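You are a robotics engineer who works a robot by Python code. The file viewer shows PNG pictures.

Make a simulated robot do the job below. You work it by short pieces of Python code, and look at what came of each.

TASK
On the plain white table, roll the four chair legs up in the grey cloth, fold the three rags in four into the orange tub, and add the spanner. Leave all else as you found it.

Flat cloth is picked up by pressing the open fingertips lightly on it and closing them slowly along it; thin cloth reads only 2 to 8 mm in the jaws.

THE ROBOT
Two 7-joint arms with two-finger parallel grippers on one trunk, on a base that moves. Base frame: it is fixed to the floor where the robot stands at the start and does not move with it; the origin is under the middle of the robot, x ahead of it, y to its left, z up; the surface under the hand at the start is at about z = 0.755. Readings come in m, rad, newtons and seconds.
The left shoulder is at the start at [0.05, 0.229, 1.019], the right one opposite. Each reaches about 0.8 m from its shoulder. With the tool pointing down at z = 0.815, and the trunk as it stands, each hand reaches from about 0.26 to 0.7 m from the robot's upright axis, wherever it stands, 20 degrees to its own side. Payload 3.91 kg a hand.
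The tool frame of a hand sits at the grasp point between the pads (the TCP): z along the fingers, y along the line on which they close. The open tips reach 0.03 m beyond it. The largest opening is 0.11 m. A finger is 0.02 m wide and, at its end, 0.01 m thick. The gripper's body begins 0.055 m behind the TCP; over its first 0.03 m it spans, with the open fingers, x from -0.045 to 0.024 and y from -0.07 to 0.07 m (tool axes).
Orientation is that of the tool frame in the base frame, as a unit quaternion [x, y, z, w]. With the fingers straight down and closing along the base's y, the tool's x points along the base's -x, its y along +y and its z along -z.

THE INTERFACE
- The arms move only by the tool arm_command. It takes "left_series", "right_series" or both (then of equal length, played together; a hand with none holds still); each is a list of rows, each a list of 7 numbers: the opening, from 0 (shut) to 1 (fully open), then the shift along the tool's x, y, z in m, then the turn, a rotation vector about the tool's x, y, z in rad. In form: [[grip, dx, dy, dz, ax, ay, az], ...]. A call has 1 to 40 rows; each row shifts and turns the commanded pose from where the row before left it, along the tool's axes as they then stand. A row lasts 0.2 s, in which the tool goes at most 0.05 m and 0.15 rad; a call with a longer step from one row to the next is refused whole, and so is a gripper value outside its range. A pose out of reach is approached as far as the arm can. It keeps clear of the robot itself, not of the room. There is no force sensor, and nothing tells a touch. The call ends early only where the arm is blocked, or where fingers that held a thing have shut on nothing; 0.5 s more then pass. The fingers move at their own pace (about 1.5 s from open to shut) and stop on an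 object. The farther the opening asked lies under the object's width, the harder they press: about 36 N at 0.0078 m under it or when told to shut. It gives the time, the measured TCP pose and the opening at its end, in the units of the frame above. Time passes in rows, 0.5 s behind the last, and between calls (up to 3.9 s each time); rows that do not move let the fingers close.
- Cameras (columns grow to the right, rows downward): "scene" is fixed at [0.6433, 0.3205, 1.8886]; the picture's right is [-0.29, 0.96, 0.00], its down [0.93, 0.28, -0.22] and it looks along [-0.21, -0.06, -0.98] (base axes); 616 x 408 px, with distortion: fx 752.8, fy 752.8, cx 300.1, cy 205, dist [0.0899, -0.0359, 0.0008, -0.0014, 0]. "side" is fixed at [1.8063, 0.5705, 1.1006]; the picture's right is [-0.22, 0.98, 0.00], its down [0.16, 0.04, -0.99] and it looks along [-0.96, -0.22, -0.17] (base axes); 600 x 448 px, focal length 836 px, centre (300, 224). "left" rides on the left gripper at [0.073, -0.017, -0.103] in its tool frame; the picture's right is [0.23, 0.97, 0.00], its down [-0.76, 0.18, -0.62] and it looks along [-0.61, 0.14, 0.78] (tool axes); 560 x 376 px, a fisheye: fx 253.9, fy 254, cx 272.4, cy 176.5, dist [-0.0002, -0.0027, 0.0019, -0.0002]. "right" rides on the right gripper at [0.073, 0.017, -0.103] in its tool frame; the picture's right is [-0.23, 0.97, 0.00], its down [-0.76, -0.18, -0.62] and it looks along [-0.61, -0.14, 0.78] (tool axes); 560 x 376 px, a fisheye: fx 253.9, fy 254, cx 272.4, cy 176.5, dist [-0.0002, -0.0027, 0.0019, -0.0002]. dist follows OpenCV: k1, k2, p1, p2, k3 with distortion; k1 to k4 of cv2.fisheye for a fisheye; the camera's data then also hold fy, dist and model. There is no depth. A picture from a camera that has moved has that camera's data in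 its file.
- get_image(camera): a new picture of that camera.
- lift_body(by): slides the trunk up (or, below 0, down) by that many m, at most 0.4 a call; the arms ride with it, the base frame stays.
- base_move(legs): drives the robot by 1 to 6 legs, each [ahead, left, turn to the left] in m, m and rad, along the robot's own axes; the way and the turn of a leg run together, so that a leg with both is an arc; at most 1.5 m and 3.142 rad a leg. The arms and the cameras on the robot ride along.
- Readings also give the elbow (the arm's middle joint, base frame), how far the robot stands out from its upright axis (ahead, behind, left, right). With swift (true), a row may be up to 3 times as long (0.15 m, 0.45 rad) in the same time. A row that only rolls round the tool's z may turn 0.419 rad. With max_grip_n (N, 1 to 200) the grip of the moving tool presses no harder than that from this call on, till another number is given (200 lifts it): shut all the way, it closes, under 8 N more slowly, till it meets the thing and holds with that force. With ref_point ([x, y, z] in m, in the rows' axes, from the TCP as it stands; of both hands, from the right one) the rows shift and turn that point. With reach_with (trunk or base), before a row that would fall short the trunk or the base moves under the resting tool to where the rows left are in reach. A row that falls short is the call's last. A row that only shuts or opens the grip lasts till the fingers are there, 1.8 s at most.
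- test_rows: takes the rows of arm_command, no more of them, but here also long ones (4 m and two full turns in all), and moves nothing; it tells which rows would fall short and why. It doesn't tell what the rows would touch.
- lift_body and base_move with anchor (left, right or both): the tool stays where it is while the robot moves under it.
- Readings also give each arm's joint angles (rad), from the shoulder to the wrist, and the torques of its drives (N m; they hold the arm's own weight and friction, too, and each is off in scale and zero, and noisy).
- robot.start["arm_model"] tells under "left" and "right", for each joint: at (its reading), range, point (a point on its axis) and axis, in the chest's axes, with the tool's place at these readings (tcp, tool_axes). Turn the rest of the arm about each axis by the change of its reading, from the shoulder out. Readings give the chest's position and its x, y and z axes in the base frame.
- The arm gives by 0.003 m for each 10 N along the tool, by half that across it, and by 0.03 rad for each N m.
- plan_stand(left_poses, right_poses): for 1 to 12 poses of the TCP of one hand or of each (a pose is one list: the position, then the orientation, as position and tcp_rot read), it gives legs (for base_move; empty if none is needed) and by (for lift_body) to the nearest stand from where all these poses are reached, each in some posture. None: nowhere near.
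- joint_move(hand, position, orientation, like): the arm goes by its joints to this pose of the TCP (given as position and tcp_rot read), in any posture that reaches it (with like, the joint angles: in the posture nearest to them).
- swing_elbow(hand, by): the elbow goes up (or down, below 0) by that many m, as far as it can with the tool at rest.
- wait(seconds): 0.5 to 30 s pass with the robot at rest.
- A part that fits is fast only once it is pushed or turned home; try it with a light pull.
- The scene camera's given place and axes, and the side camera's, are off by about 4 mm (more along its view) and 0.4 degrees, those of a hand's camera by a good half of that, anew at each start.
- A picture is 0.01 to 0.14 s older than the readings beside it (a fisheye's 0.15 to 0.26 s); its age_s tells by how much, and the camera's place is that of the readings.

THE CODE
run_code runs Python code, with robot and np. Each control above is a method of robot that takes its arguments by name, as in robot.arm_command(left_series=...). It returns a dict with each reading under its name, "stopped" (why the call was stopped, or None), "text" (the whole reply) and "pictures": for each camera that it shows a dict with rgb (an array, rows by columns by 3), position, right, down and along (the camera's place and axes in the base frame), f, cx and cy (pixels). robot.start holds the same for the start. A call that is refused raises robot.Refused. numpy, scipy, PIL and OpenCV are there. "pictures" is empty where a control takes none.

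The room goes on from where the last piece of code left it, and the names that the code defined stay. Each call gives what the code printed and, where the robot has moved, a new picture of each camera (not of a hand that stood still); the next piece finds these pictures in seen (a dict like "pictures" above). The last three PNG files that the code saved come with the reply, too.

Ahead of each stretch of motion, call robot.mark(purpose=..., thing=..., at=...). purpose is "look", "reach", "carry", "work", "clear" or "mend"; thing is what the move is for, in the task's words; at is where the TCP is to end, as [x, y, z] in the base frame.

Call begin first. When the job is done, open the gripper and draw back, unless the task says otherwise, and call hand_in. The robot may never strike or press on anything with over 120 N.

Request:
begin()

```text
The code runs in /workdir/runs/start0.
time_s: 0.0
left_position: [0.2839, 0.4359, 0.9255]
left_tcp_rot: [0.002, 1.0, 0.003, 0.003]
left_gripper_width: 0.11
left_joint angles: [-0.71, 1.393, 1.157, 2.15, 1.693, -2.009, 0.456]
left_joint torques: [3.66, 9.18, 5.05, -0.93, -0.04, -0.04, -0.04]
left_elbow: [0.0318, 0.537, 0.9862]
right_position: [0.415, 0.0571, 0.9556]
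right_tcp_rot: [0.002, 1.0, 0.002, 0.003]
right_gripper_width: 0.11
right_joint angles: [1.857, 0.082, -1.511, 1.47, -1.299, 1.674, -1.728]
right_joint torques: [14.32, 1.91, 7.12, -0.9, 0.14, 0.01, 0.1]
right_elbow: [0.3481, -0.2339, 1.108]
trunk travel left (down, up): [-0.239, 0.264]
robot x, y, heading: [-0.0007, -0.0007, -0.0]
stands out: [0.46, 0.3, 0.6, 0.3]
chest position: [-0.0001, -0.0001, 1.0186]
chest axes: [[1.0, 0.0, 0.0], [0.0, 1.0, 0.0], [0.0, 0.0, 1.0]]
at 0 s; pictures: scene, right, left, side
```

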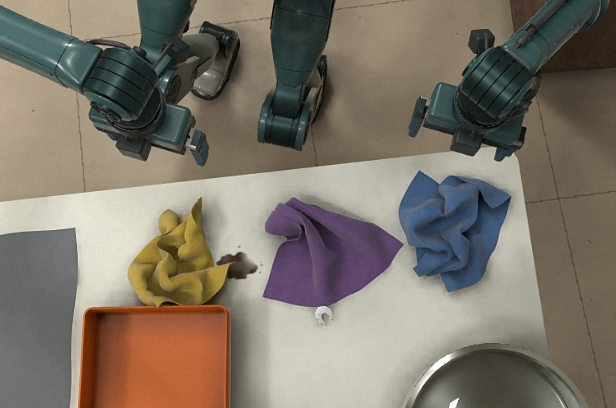

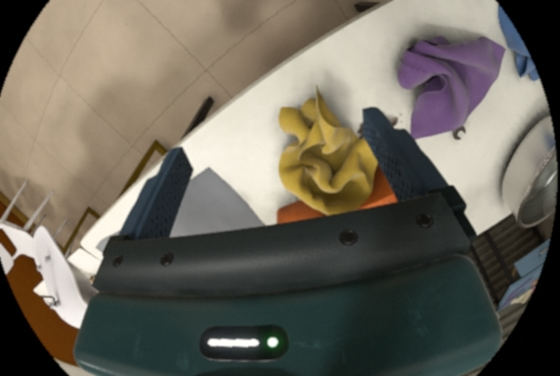

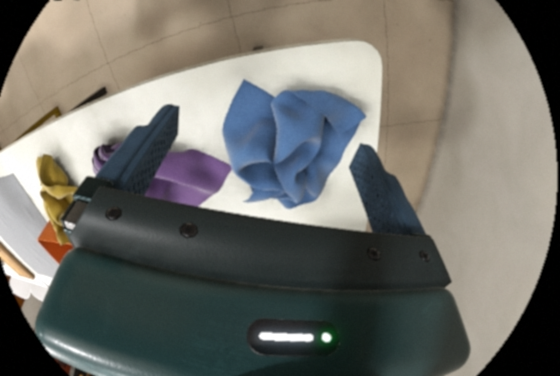

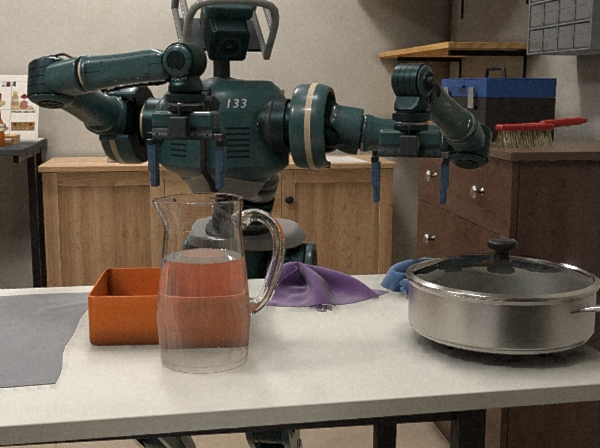

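```python
import numpy as np, cv2, json
from PIL import Image
S=robot.start
print(S.keys())
for k,v in S['pictures'].items():
    print(k,{a:(b if a!='rgb' else b.shape) for a,b in v.items()})
print(json.dumps(S['arm_model'],default=lambda o:np.array(o).tolist()))
def save(p,name,scale=2,crop=None):
    im=p['rgb'] if isinstance(p,dict) else p
    if crop: im=im[crop[1]:crop[3],crop[0]:crop[2]]
    im=cv2.resize(np.ascontiguousarray(im),None,fx=scale,fy=scale,interpolation=cv2.INTER_CUBIC)
    Image.fromarray(im).save(name)
save(S['pictures']['scene'],'a.png',2.5)
save(S['pictures']['right'],'b.png',2.5)
save(S['pictures']['side'],'c.png',2.5)
```

```text
dict_keys(['stopped', 'text', 'time_s', 'left_position', 'left_tcp_rot', 'left_gripper_width', 'left_joint angles', 'left_joint torques', 'left_elbow', 'right_position', 'right_tcp_rot', 'right_gripper_width', 'right_joint angles', 'right_joint torques', 'right_elbow', 'trunk travel left (down, up)', 'robot x, y, heading', 'stands out', 'chest position', 'chest axes', 'pictures', 'arm_model'])
scene {'position': array([0.6433, 0.3205, 1.8886]), 'right': array([-0.2912,  0.9567,  0.    ]), 'down': array([ 0.9336,  0.2842, -0.2181]), 'along': array([-0.2087, -0.0635, -0.9759]), 'f': 752.8, 'cx': 300.1, 'cy': 205.0, 'fy': 752.8, 'dist': array([ 0.0899, -0.0359,  0.0008, -0.0014,  0.    ]), 'model': 'radial', 'age_s': 0.048, 'rgb': (408, 616, 3)}
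right {'position': array([0.3406, 0.0742, 1.0571]), 'right': array([0.2302, 0.9731, 0.0055]), 'down': array([ 0.7592, -0.1831,  0.6247]), 'along': array([ 0.6089, -0.1396, -0.7809]), 'f': 253.9, 'cx': 272.4, 'cy': 176.5, 'fy': 254.0, 'dist': array([-0.0002, -0.0027,  0.0019, -0.0002]), 'model': 'fisheye', 'age_s': 0.178, 'rgb': (376, 560, 3)}
left {'position': array([0.2105, 0.4186, 1.0268]), 'right': array([-0.2248,  0.9744,  0.0058]), 'down': array([0.7603, 0.1717, 0.6265]), 'along': array([ 0.6094,  0.1453, -0.7794]), 'f': 253.9, 'cx': 272.4, 'cy': 176.5, 'fy': 254.0, 'dist': array([-0.0002, -0.0027,  0.0019, -0.0002]), 'model': 'fisheye', 'age_s': 0.172, 'rgb': (376, 560, 3)}
side {'position': array([1.8063, 0.5705, 1.1006]), 'right': array([-0.2182,  0.9759,  0.    ]), 'down': array([ 0.1623,  0.0363, -0.9861]), 'along': array([-0.9623, -0.2152, -0.1663]), 'f': 836.0, 'cx': 300.0, 'cy': 224.0, 'age_s': 0.047, 'rgb': (448, 600, 3)}
{"left": {"at": [-0.71087, 1.39277, 1.15733, 2.1499, 1.69349, -2.00887, 0.45518], "range": [[-1.15192, 2.96706], [-0.40143, 2.56563], [-2.56563, 2.56563], [0.03491, 2.51327], [-2.86234, 2.86234], [-2.00713, 2.00713], [-3.00197, 3.00197]], "point": [[0.05, 0.1646, 0.0], [0.05, 0.229, 0.0], [0.0393, 0.3205, -0.0125], [0.032, 0.5373, -0.0332], [0.1177, 0.5169, 0.01], [0.283, 0.4347, 0.0969], [0.2832, 0.4351, 0.0419]], "axis": [[0.0, -1.0, 0.0], [0.7578, 0.0, -0.6525], [0.1155, -0.9842, 0.1342], [0.4359, -0.0712, -0.8972], [-0.8103, 0.4029, -0.4256], [-0.4422, -0.8969, -0.0072], [-0.0046, -0.0057, 1.0]], "slides": [false, false, false, false, false, false, false], "tcp": [0.2838, 0.4358, -0.0931], "tool_axes": [[-1.0, 0.0028, -0.0046], [0.0028, 1.0, 0.0057], [0.0046, 0.0057, -1.0]]}, "right": {"at": [1.85703, 0.08186, -1.51111, 1.46887, -1.29835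, 1.67447, -1.7277], "range": [[-1.15192, 2.96706], [-0.40143, 2.56563], [-2.56563, 2.56563], [0.03491, 2.51327], [-2.86234, 2.86234], [-2.00713, 2.00713], [-3.00197, 3.00197]], "point": [[0.05, -0.1646, 0.0], [0.05, -0.229, 0.0], [0.1389, -0.2366, 0.0262], [0.3476, -0.2345, 0.0888], [0.3817, -0.1439, 0.1047], [0.414, 0.0563, 0.1268], [0.4143, 0.0565, 0.0718]], "axis": [[0.0, -1.0, 0.0], [0.2824, 0.0, -0.9593], [0.9561, -0.0818, 0.2814], [-0.2865, -0.0594, 0.9562], [0.1584, 0.9814, 0.1084], [-0.9871, 0.1598, -0.0044], [0.0051, 0.0042, -1.0]], "slides": [false, false, false, false, false, false, false], "tcp": [0.415, 0.0571, -0.0632], "tool_axes": [[-1.0, 0.0035, -0.0051], [0.0035, 1.0, 0.0042], [0.0051, 0.0042, -1.0]]}}
at 0 s; pictures: a.png, b.png, c.png
```

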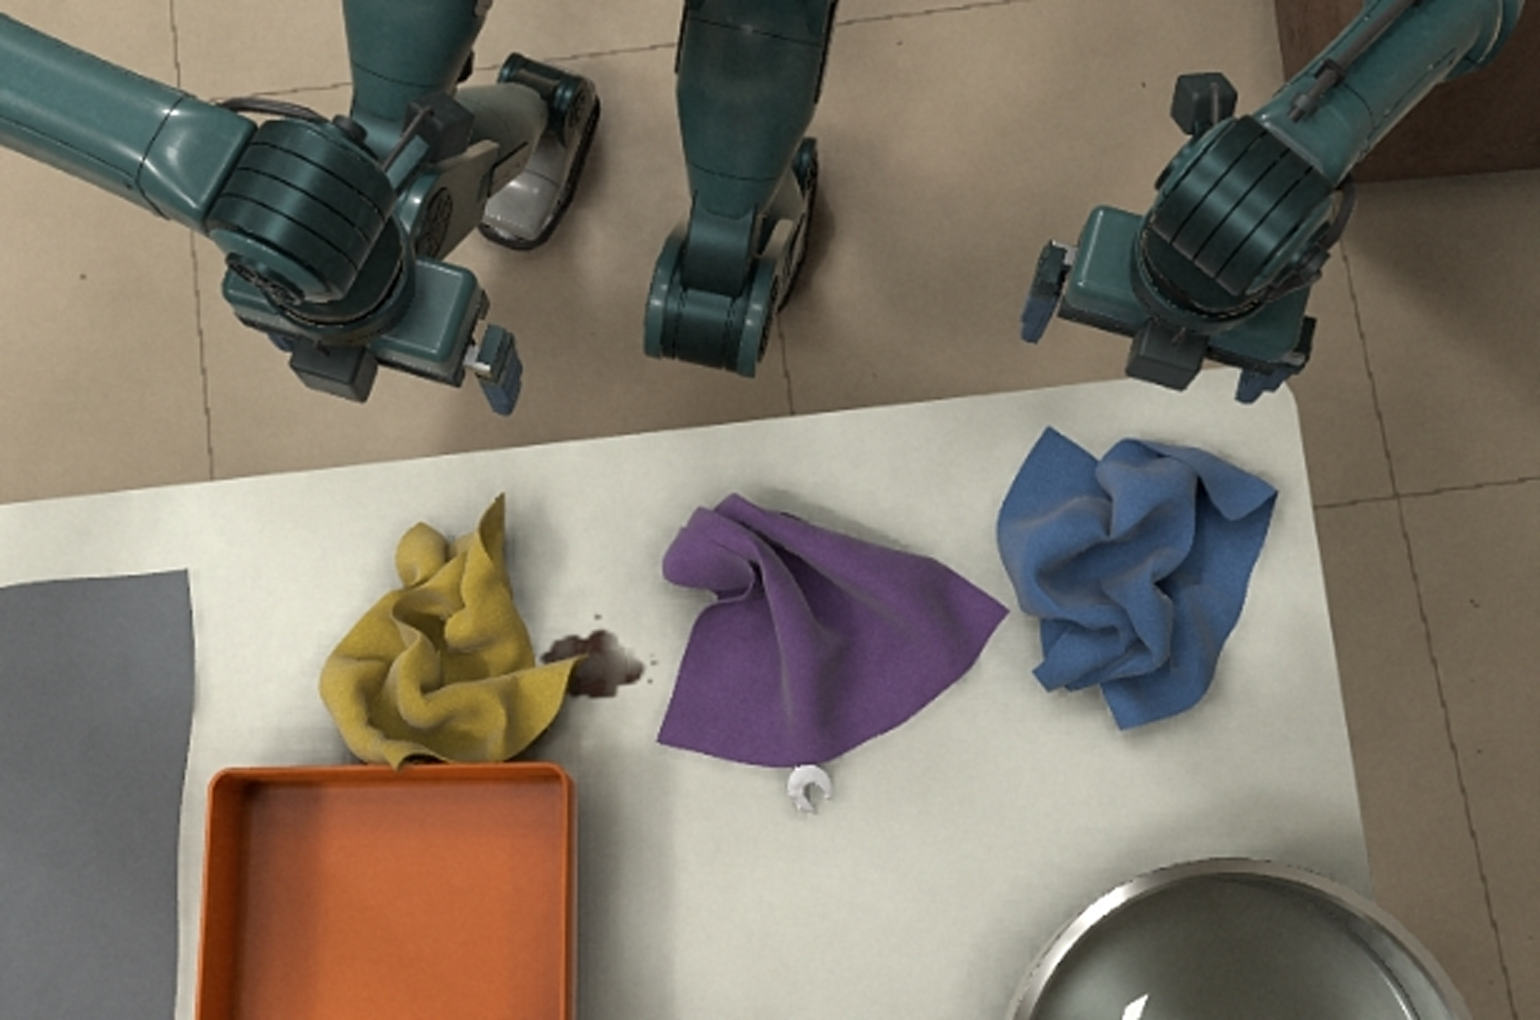

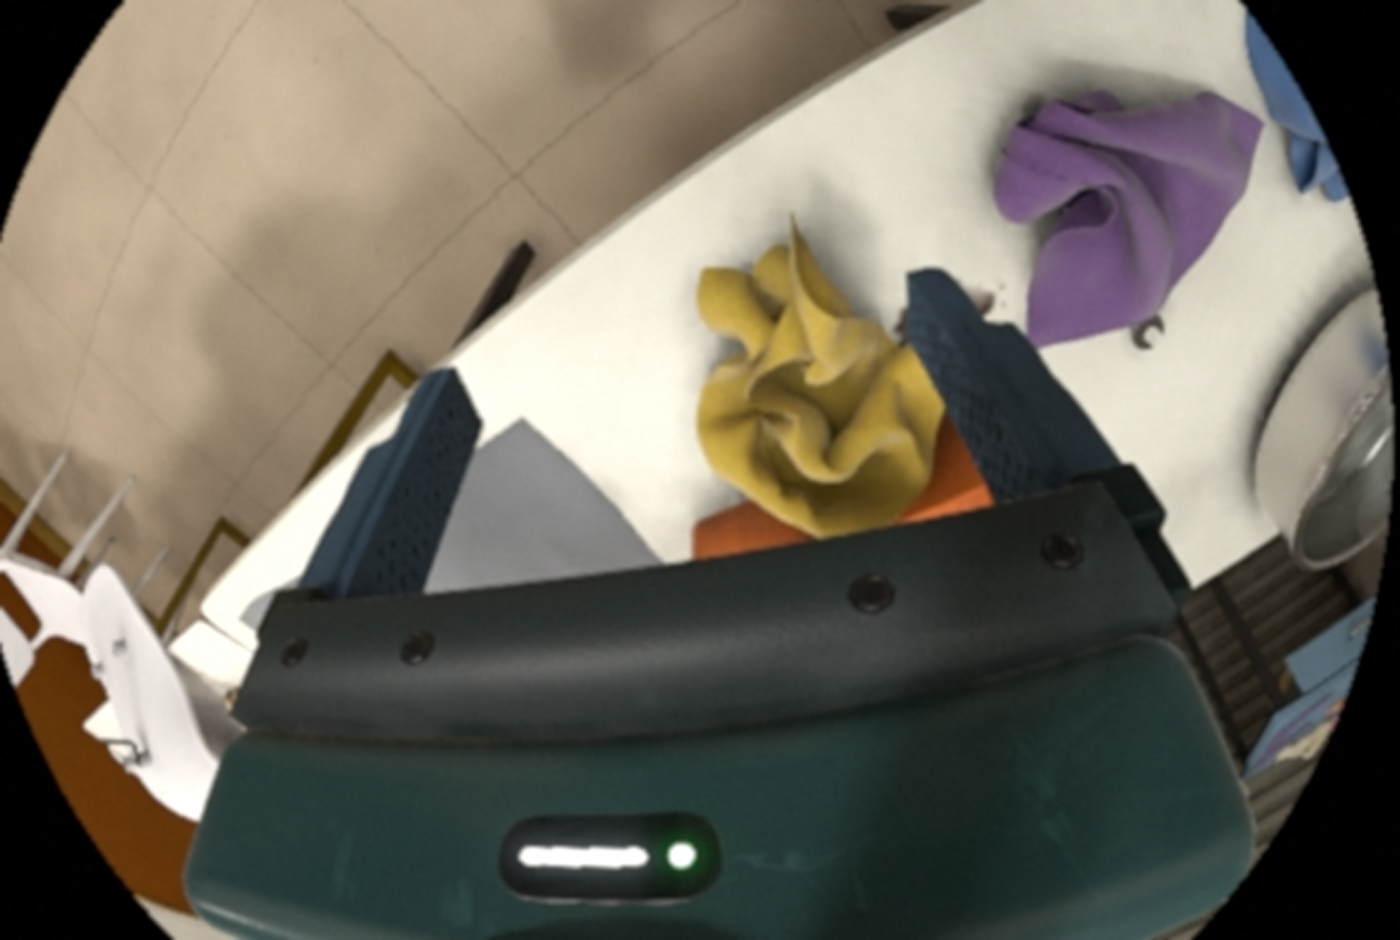

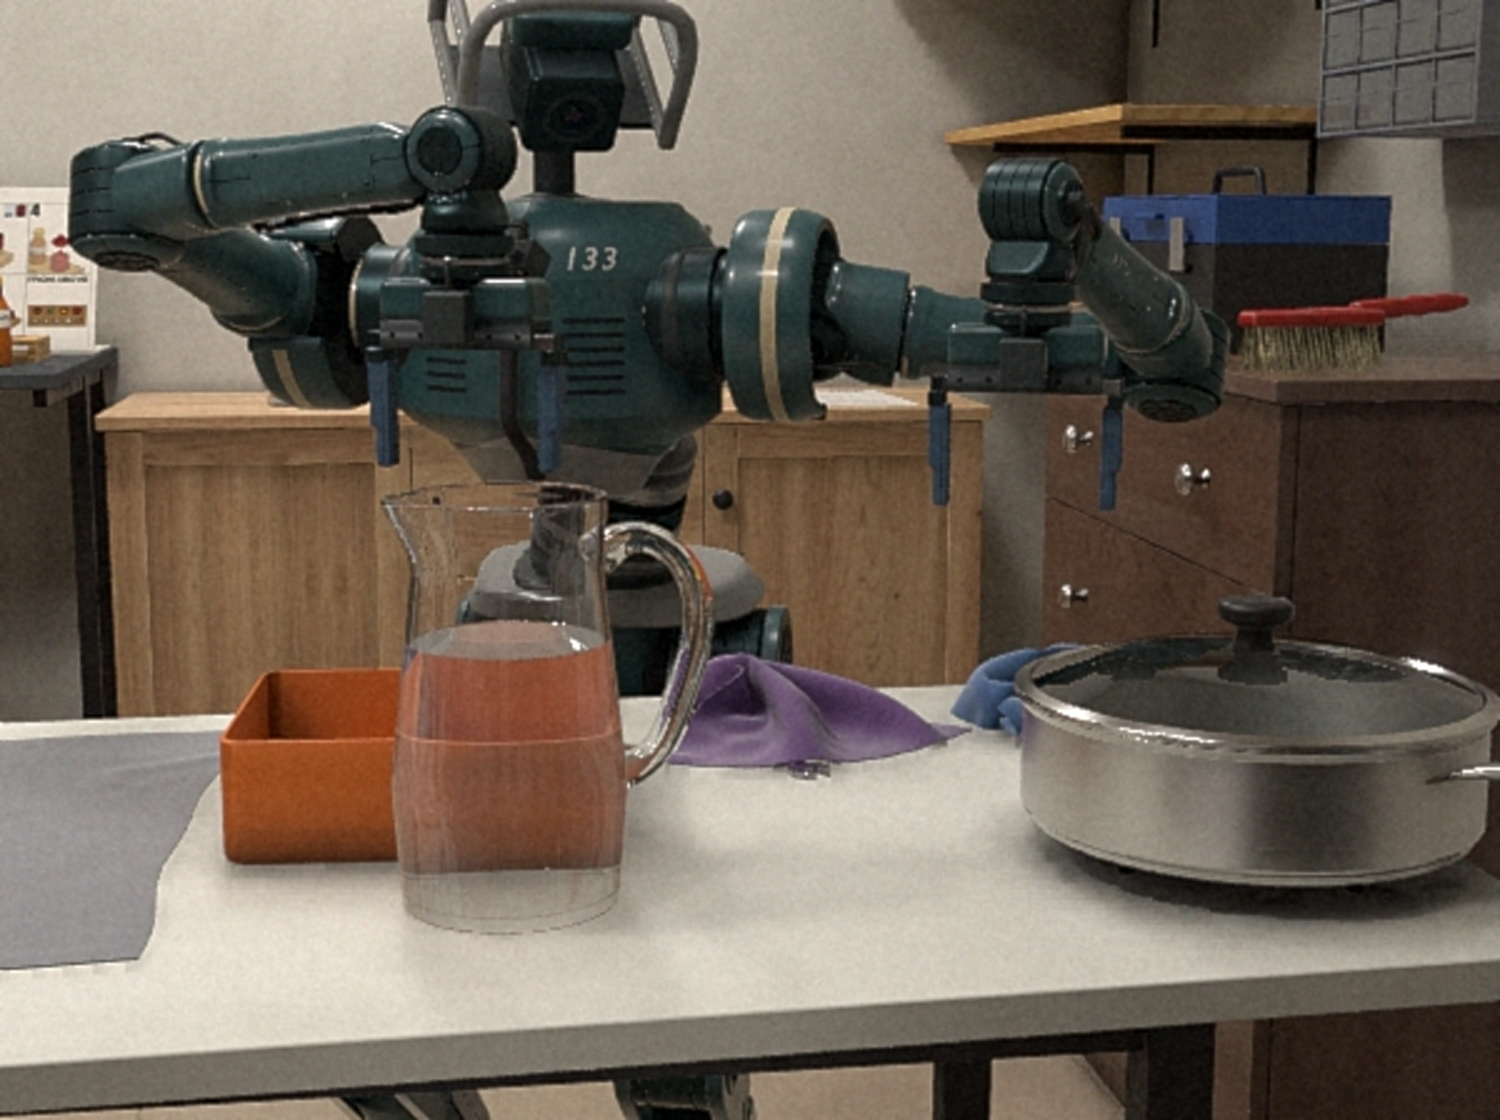

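```python
from scipy.spatial.transform import Rotation as Rot
TZ=0.755
def camR(c): return np.stack([c['right'],c['down'],c['along']],1)
def proj(c,P):
    P=np.asarray(P,float); q=(P-c['position'])@camR(c)
    x,y,z=q[...,0],q[...,1],q[...,2]
    m=c.get('model'); fy=c.get('fy',c['f'])
    if m=='fisheye':
        r=np.hypot(x,y)+1e-12; th=np.arctan2(r,z); k=c['dist']
        td=th*(1+k[0]*th**2+k[1]*th**4+k[2]*th**6+k[3]*th**8)
        u,v=x/r*td,y/r*td
    else:
        u,v=x/z,y/z
        if m=='radial':
            k1,k2,p1,p2,k3=c['dist']; r2=u*u+v*v; f=1+k1*r2+k2*r2**2+k3*r2**3
            bad=r2>1
            u,v=u*f+2*p1*u*v+p2*(r2+2*u*u), v*f+p1*(r2+2*v*v)+2*p2*u*v
            u=np.where(bad,-9,u)
        u=np.where(z<=0,-9,u)
    return np.stack([c['f']*u+c['cx'],fy*v+c['cy']],-1)
def ray(c,uv):
    fy=c.get('fy',c['f']); u=(uv[0]-c['cx'])/c['f']; v=(uv[1]-c['cy'])/fy
    m=c.get('model')
    if m=='fisheye':
        td=np.hypot(u,v)+1e-12; th=td; k=c['dist']
        for _ in range(20): th=td/(1+k[0]*th**2+k[1]*th**4+k[2]*th**6+k[3]*th**8)
        d=np.array([u/td*np.sin(th),v/td*np.sin(th),np.cos(th)])
    else:
        if m=='radial':
            u,v=cv2.undistortPoints(np.array([[[u,v]]],float),np.eye(3),np.array(c['dist'],float)).ravel()
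        d=np.array([u,v,1.]); d/=np.linalg.norm(d)
    return camR(c)@d
def onz(c,uv,z=TZ):
    d=ray(c,uv); return c['position']+d*(z-c['position'][2])/d[2]
def tri(*obs):
    A=np.zeros((3,3));b=np.zeros(3)
    for c,uv in obs:
        d=ray(c,uv);M=np.eye(3)-np.outer(d,d);A+=M;b+=M@c['position']
    P=np.linalg.solve(A,b)
    return P,[float(np.linalg.norm(np.cross(P-c['position'],ray(c,uv)))) for c,uv in obs]
def topd(c,x0,x1,y0,y1,z=TZ,ppm=1000,name=None,grid=0.05):
    # up = +x, left=+y
    xs=np.arange(x1,x0,-1/ppm); ys=np.arange(y1,y0,-1/ppm)
    X,Y=np.meshgrid(xs,ys,indexing='ij'); P=np.stack([X,Y,np.full_like(X,z)],-1)
    uv=proj(c,P).astype(np.float32)
    im=cv2.remap(np.ascontiguousarray(c['rgb']),uv[...,0],uv[...,1],cv2.INTER_CUBIC)
    if grid:
        ov=im.copy()
        for x in np.arange(np.ceil(x0/grid)*grid,x1,grid):
            r=int(round((x1-x)*ppm)); cv2.line(ov,(0,r),(im.shape[1],r),(0,255,255),1)
        for y in np.arange(np.ceil(y0/grid)*grid,y1,grid):
            r=int(round((y1-y)*ppm)); cv2.line(ov,(r,0),(r,im.shape[0]),(0,255,255),1)
        im=cv2.addWeighted(im,0.75,ov,0.25,0)
        for x in np.arange(np.ceil(x0/grid)*grid,x1,grid):
            cv2.putText(im,'%.2f'%x,(2,int((x1-x)*ppm)-2),0,0.4,(255,0,0),1)
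        for y in np.arange(np.ceil(y0/grid)*grid,y1,grid):
            cv2.putText(im,'%.2f'%y,(int((y1-y)*ppm)-14,12),0,0.36,(255,0,0),1)
    if name: Image.fromarray(im).save(name)
    return im
P0=S['pictures']
topd(P0['scene'],0.1,0.9,-0.3,0.8,ppm=1200,name='a.png')
topd(P0['side'],0.2,1.3,-0.3,0.8,ppm=1000,name='b.png')
topd(P0['right'],0.1,1.2,-1.0,0.6,ppm=800,name='c.png',grid=0.1)
sc=P0['scene']
for uv in [(0,202),(250,176),(515,148),(547,340)]: print(uv,onz(sc,uv))
```

```text
(0, 202) [ 0.52927349 -0.19167222  0.755     ]
(250, 176) [0.37934346 0.15873518 0.755     ]
(515, 148) [0.21606285 0.54089494 0.755     ]
(547, 340) [0.48941902 0.65281789 0.755     ]
at 0 s; pictures: a.png, b.png, c.png
```

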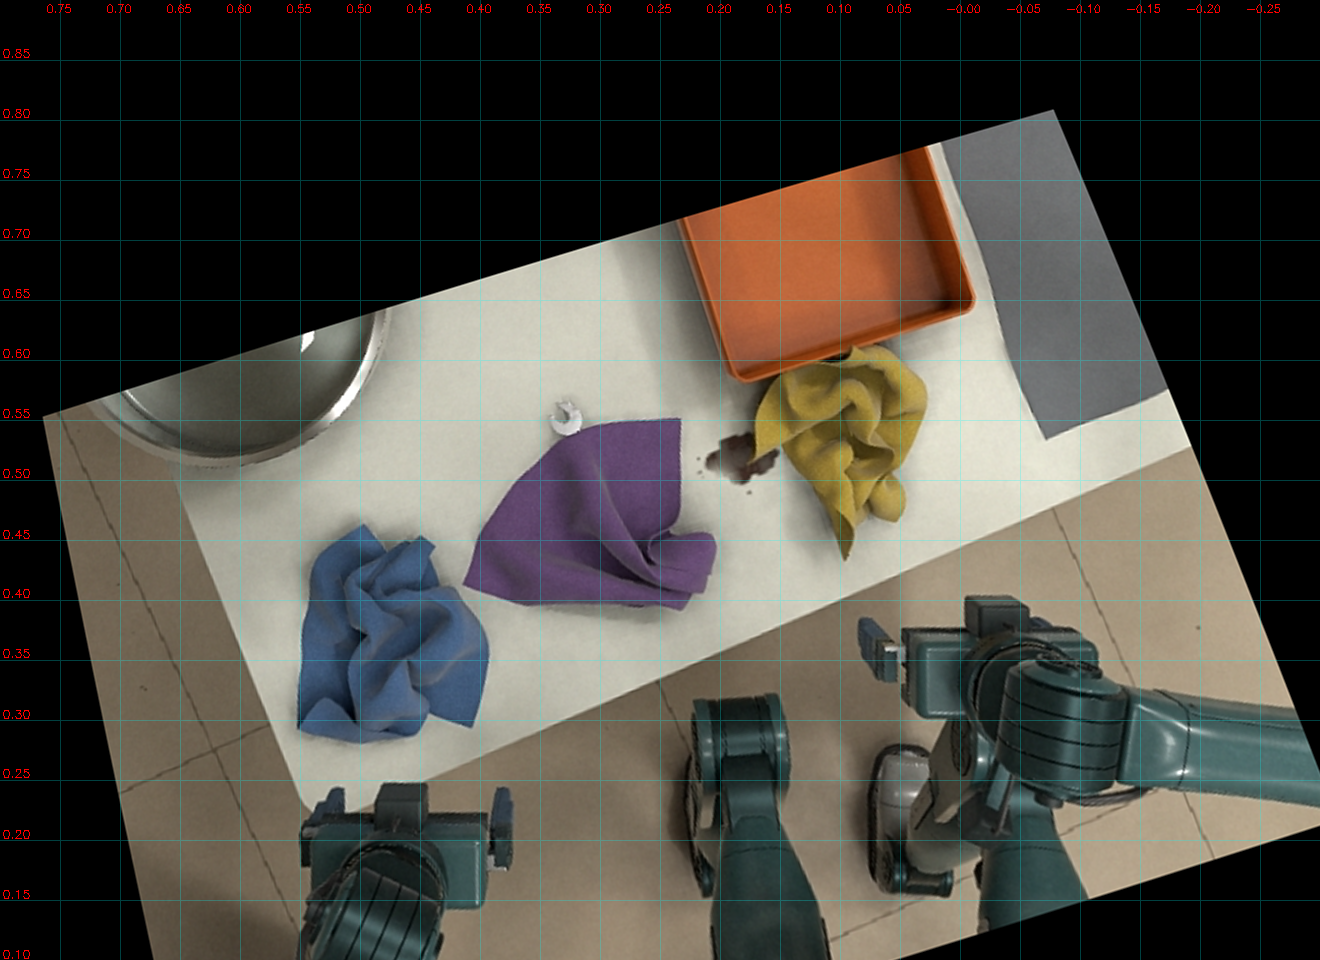

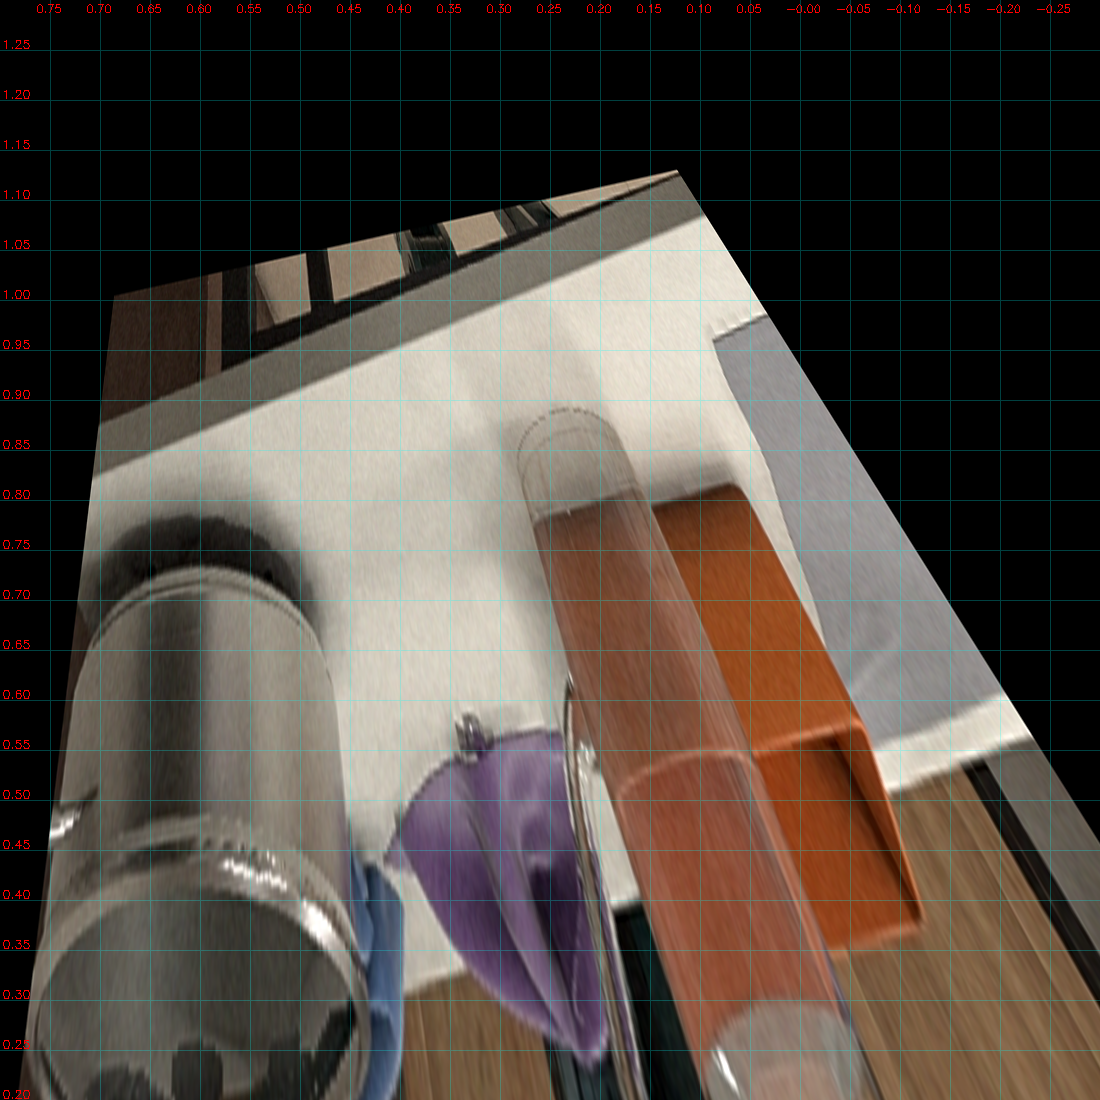

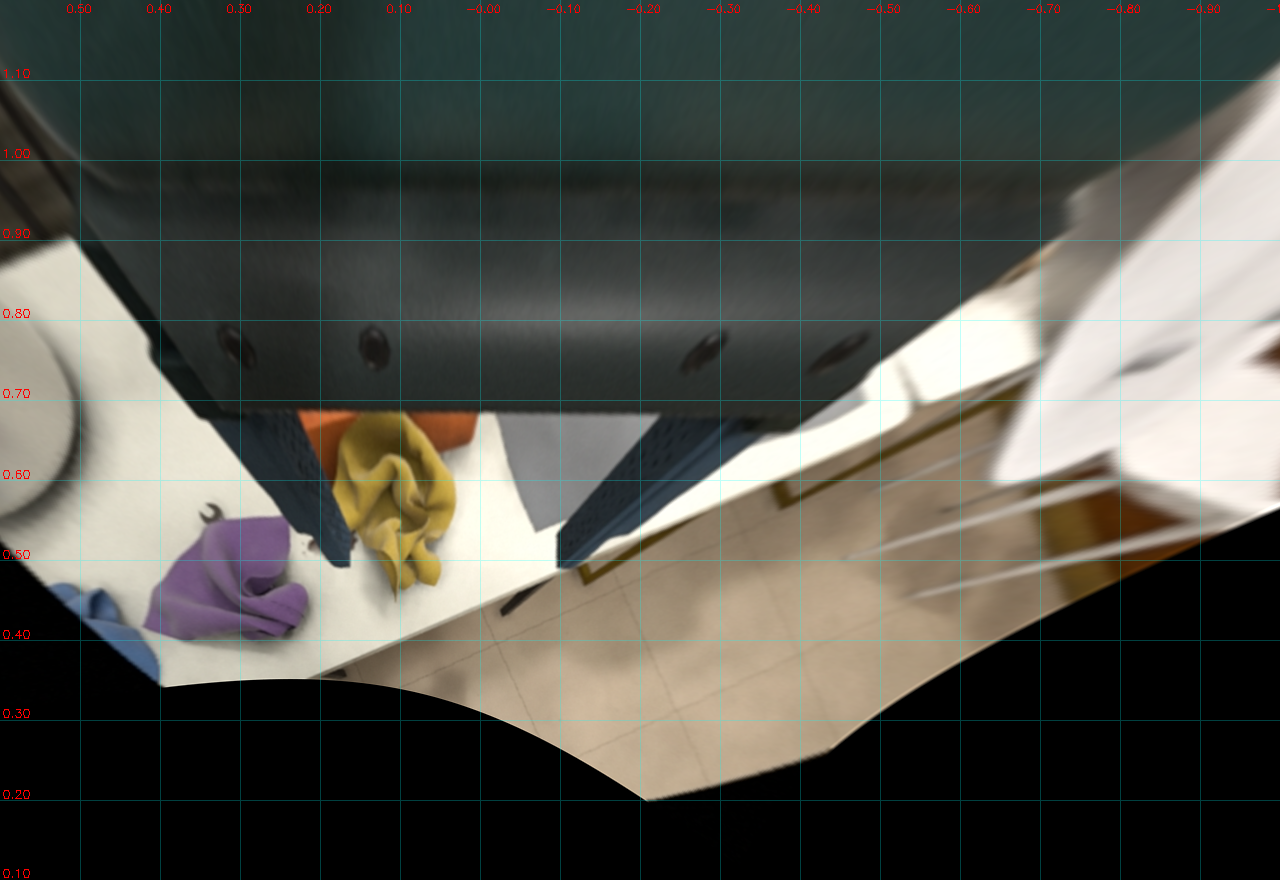

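```python
save(P0['left'],'a.png',8,(0,120,140,330))
TH=np.arctan2(0.5293-0.3793,0.1587+0.1917); print(TH,np.degrees(TH))
topd(P0['left'],0.1,1.2,-0.8,0.8,ppm=800,name='b.png',grid=0.1)
save(P0['right'],'c.png',7,(0,150,170,340))
```

```text
0.4044783923441841 23.174904785558375
at 0 s; pictures: a.png, b.png, c.png
```

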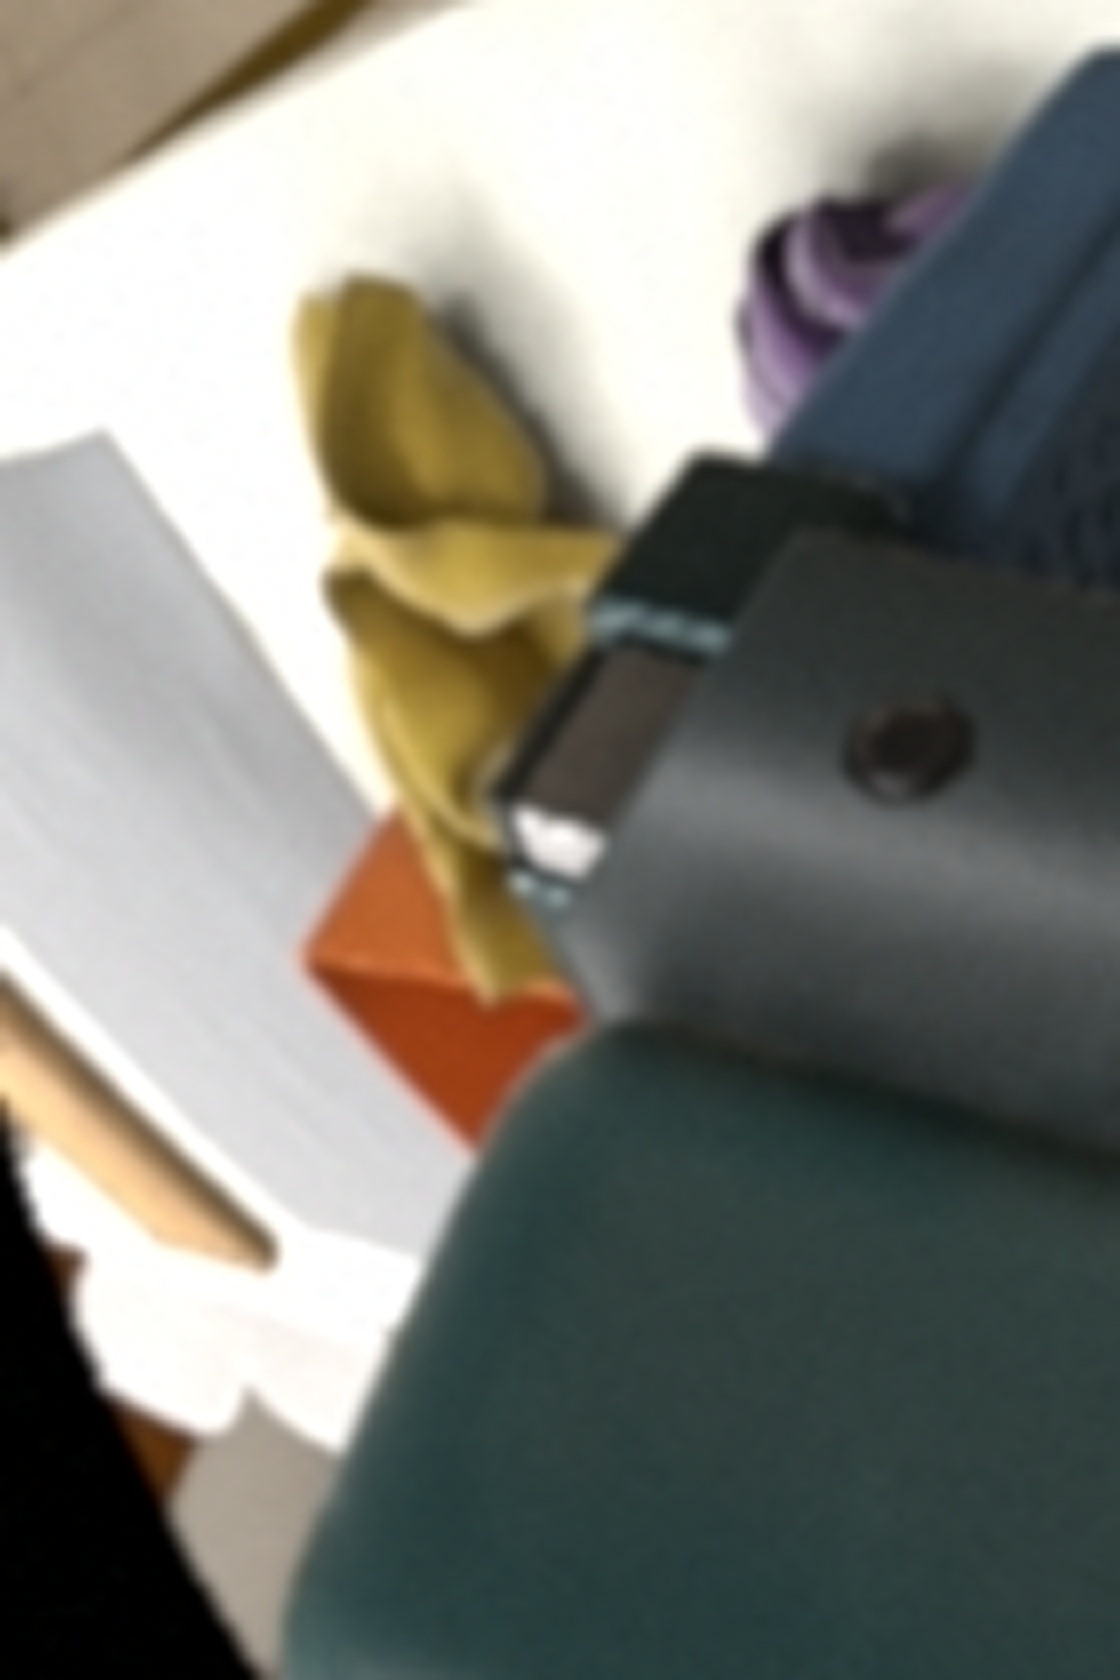

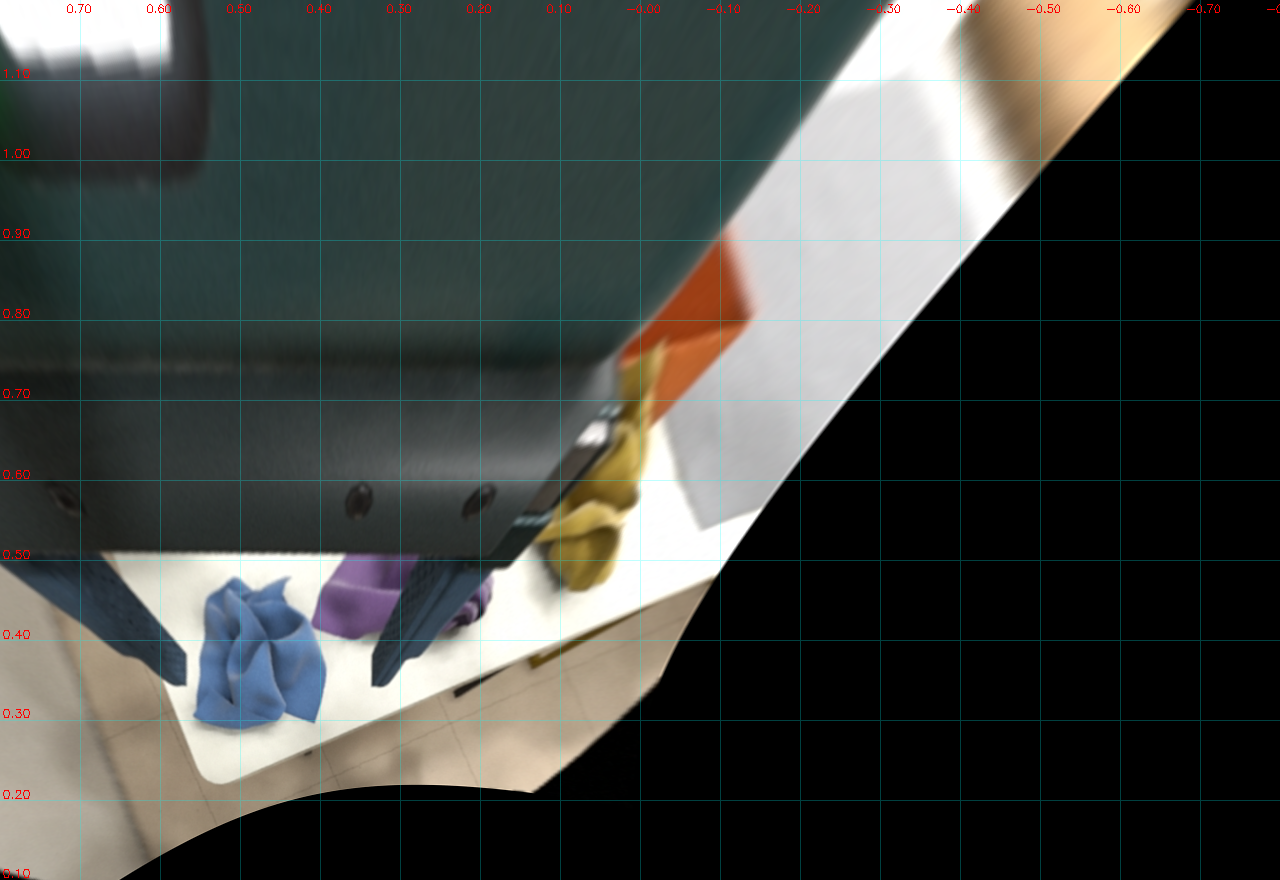

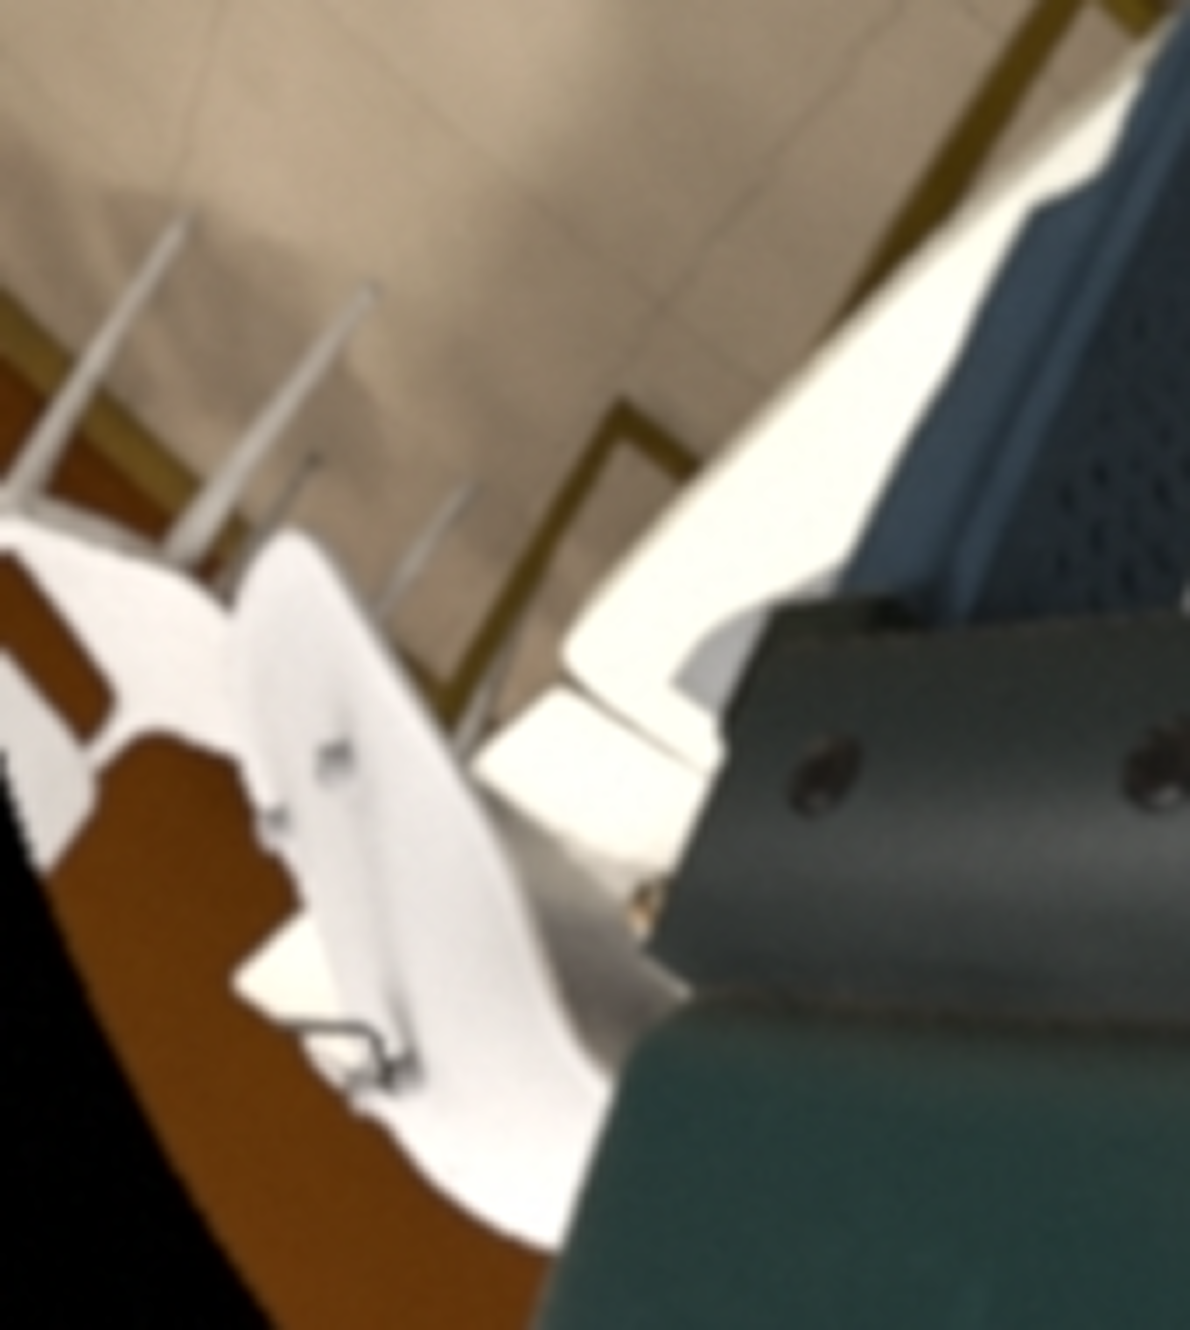

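```python
from scipy.spatial.transform import Slerp
TH=0.4045
RT=Rot.from_euler('z',TH).as_matrix()
def B(p): return RT@np.asarray(p,float)      # table frame -> base
def T(p): return RT.T@np.asarray(p,float)
def camT(c):
    d=dict(c)
    for k in ('position','right','down','along'): d[k]=T(c[k])
    return d
RD=np.array([[-1,0,0],[0,1,0],[0,0,-1.]])
def ori(yaw=0,pitch=0,roll=0):
    # in table frame; yaw about z first, then lean: pitch>0 fingers point to +u, roll>0 fingers point to +v (degrees)
    return Rot.from_euler('x',roll,degrees=True).as_matrix()@Rot.from_euler('y',-pitch,degrees=True).as_matrix()@Rot.from_euler('z',yaw,degrees=True).as_matrix()@RD
last=S
CMD={}
def meas(h,r=None):
    r=r or last
    return T(r[h+'_position']), RT.T@Rot.from_quat(r[h+'_tcp_rot']).as_matrix()
def sync(h=None):
    for k in ([h] if h else ['left','right']):
        p,R=meas(k); g=CMD[k][2] if k in CMD else 1.0
        CMD[k]=[p,R,g]
sync()
def status():
    x,y,a=last['robot x, y, heading']
    print('t',last['time_s'],'stopped',last['stopped'],'robotT',T([x,y,0])[:2].round(3),'hd %.1f'%np.degrees(a-TH),'chest z',last['chest position'][2],'out',last['stands out'])
    for h in ('left','right'):
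        p,R=meas(h)
        print(h,p.round(4),'cmd-meas',((CMD[h][0]-p)*1000).round(1),'rot err %.3f'%Rot.from_matrix(R.T@CMD[h][1]).magnitude(),'w',last[h+'_gripper_width'],'z',R[:,2].round(2),'y',R[:,1].round(2),'q',np.round(last[h+'_joint angles'],2),'elb',T(last[h+'_elbow']).round(2))
def base_to(u,v,hd=0,**kw):
    global last
    x,y,a=last['robot x, y, heading']
    tgt=B([u,v,0])[:2]; th=TH+np.radians(hd)-a
    d=Rot.from_euler('z',-a).as_matrix()[:2,:2]@(tgt-[x,y])
    if abs(th)>1e-4:
        V=np.array([[np.sin(th)/th,-(1-np.cos(th))/th],[(1-np.cos(th))/th,np.sin(th)/th]]); d=np.linalg.solve(V,d)
    last=robot.base_move(legs=[[float(d[0]),float(d[1]),float(th)]],**kw)
    sync(); return last
def mark(purpose,thing,at): robot.mark(purpose=purpose,thing=thing,at=[float(x) for x in B(at)])
mark('reach','chair legs',[0.465,-0.44,0.955])
r=base_to(0.05,-0.50)
print(r['text']); status()
```

```text
time_s: 4.9
left_position: [0.3383, 0.0586, 0.9255]
left_tcp_rot: [-0.198, 0.98, 0.003, 0.002]
left_gripper_width: 0.11
left_joint angles: [-0.71, 1.393, 1.157, 2.15, 1.693, -2.009, 0.456]
left_joint torques: [3.52, 8.97, 5.11, -1.0, -0.04, -0.02, -0.07]
left_elbow: [0.0669, 0.053, 0.9861]
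right_position: [0.6071, -0.2385, 0.9557]
right_tcp_rot: [-0.198, 0.98, 0.002, 0.002]
right_gripper_width: 0.11
right_joint angles: [1.857, 0.082, -1.511, 1.47, -1.299, 1.674, -1.728]
right_joint torques: [14.38, 2.02, 6.71, -0.73, 0.12, -0.03, 0.06]
right_elbow: [0.659, -0.5331, 1.108]
trunk travel left (down, up): [-0.239, 0.264]
robot x, y, heading: [0.246, -0.4552, 0.4]
stands out: [0.46, 0.3, 0.6, 0.3]
chest position: [0.2477, -0.4536, 1.0188]
chest axes: [[0.9202, 0.3914, 0.0002], [-0.3914, 0.9202, -0.0003], [-0.0003, 0.0002, 1.0]]
t 4.9 stopped None robotT [ 0.047 -0.515] hd -0.3 chest z 1.0188 out [0.46, 0.3, 0.6, 0.3]
left [ 0.3341 -0.0793  0.9255] cmd-meas [0. 0. 0.] rot err 0.000 w 0.11 z [ 0.01  0.01 -1.  ] y [0.01 1.   0.01] q [-0.71  1.39  1.16  2.15  1.69 -2.01  0.46] elb [0.08 0.02 0.99]
right [ 0.4642 -0.4582  0.9557] cmd-meas [0. 0. 0.] rot err 0.000 w 0.11 z [ 0.  0. -1.] y [0.01 1.   0.  ] q [ 1.86  0.08 -1.51  1.47 -1.3   1.67 -1.73] elb [ 0.4  -0.75  1.11]
at 5 s; pictures: scene, right, left, side
```

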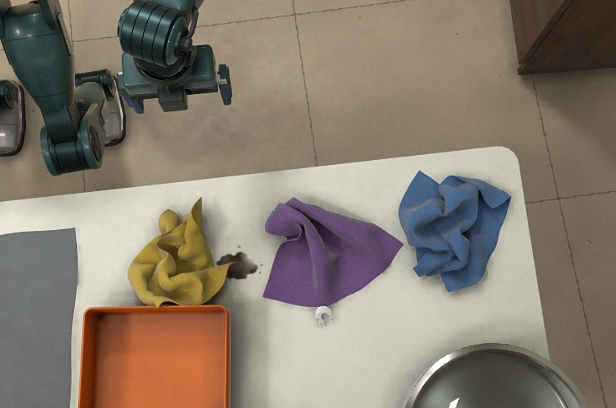

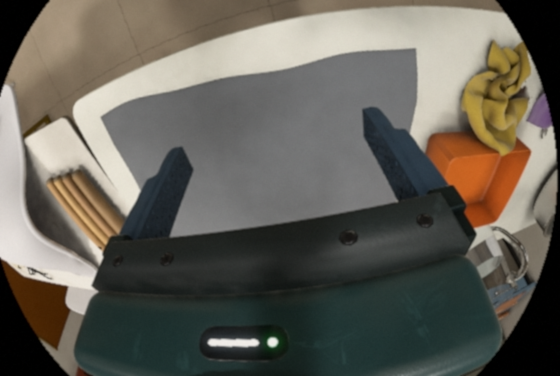

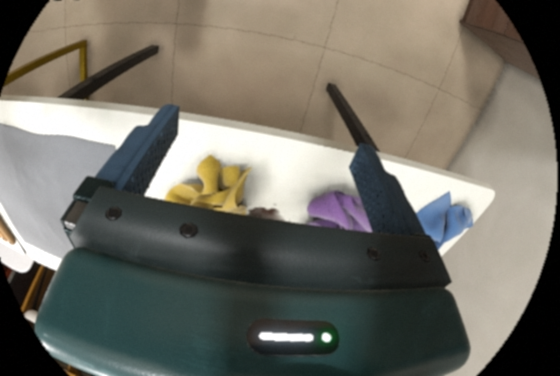

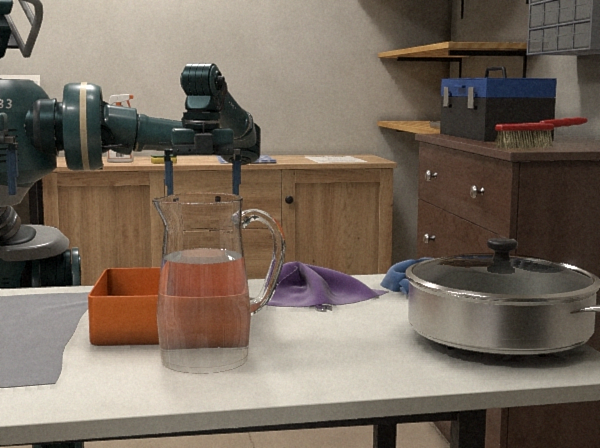

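```python
def C(name): return camT(seen[name])
r1=C('right'); l1=C('left'); sc1=C('scene'); sd1=C('side')
topd(r1,0.3,1.2,-1.3,0.1,ppm=1000,name='a.png')
save(r1,'b.png',7,(0,80,180,330))
topd(sc1,0.3,0.8,-0.45,0.5,ppm=1500,name='c.png')
```

```text
at 5 s; pictures: a.png, b.png, c.png
```

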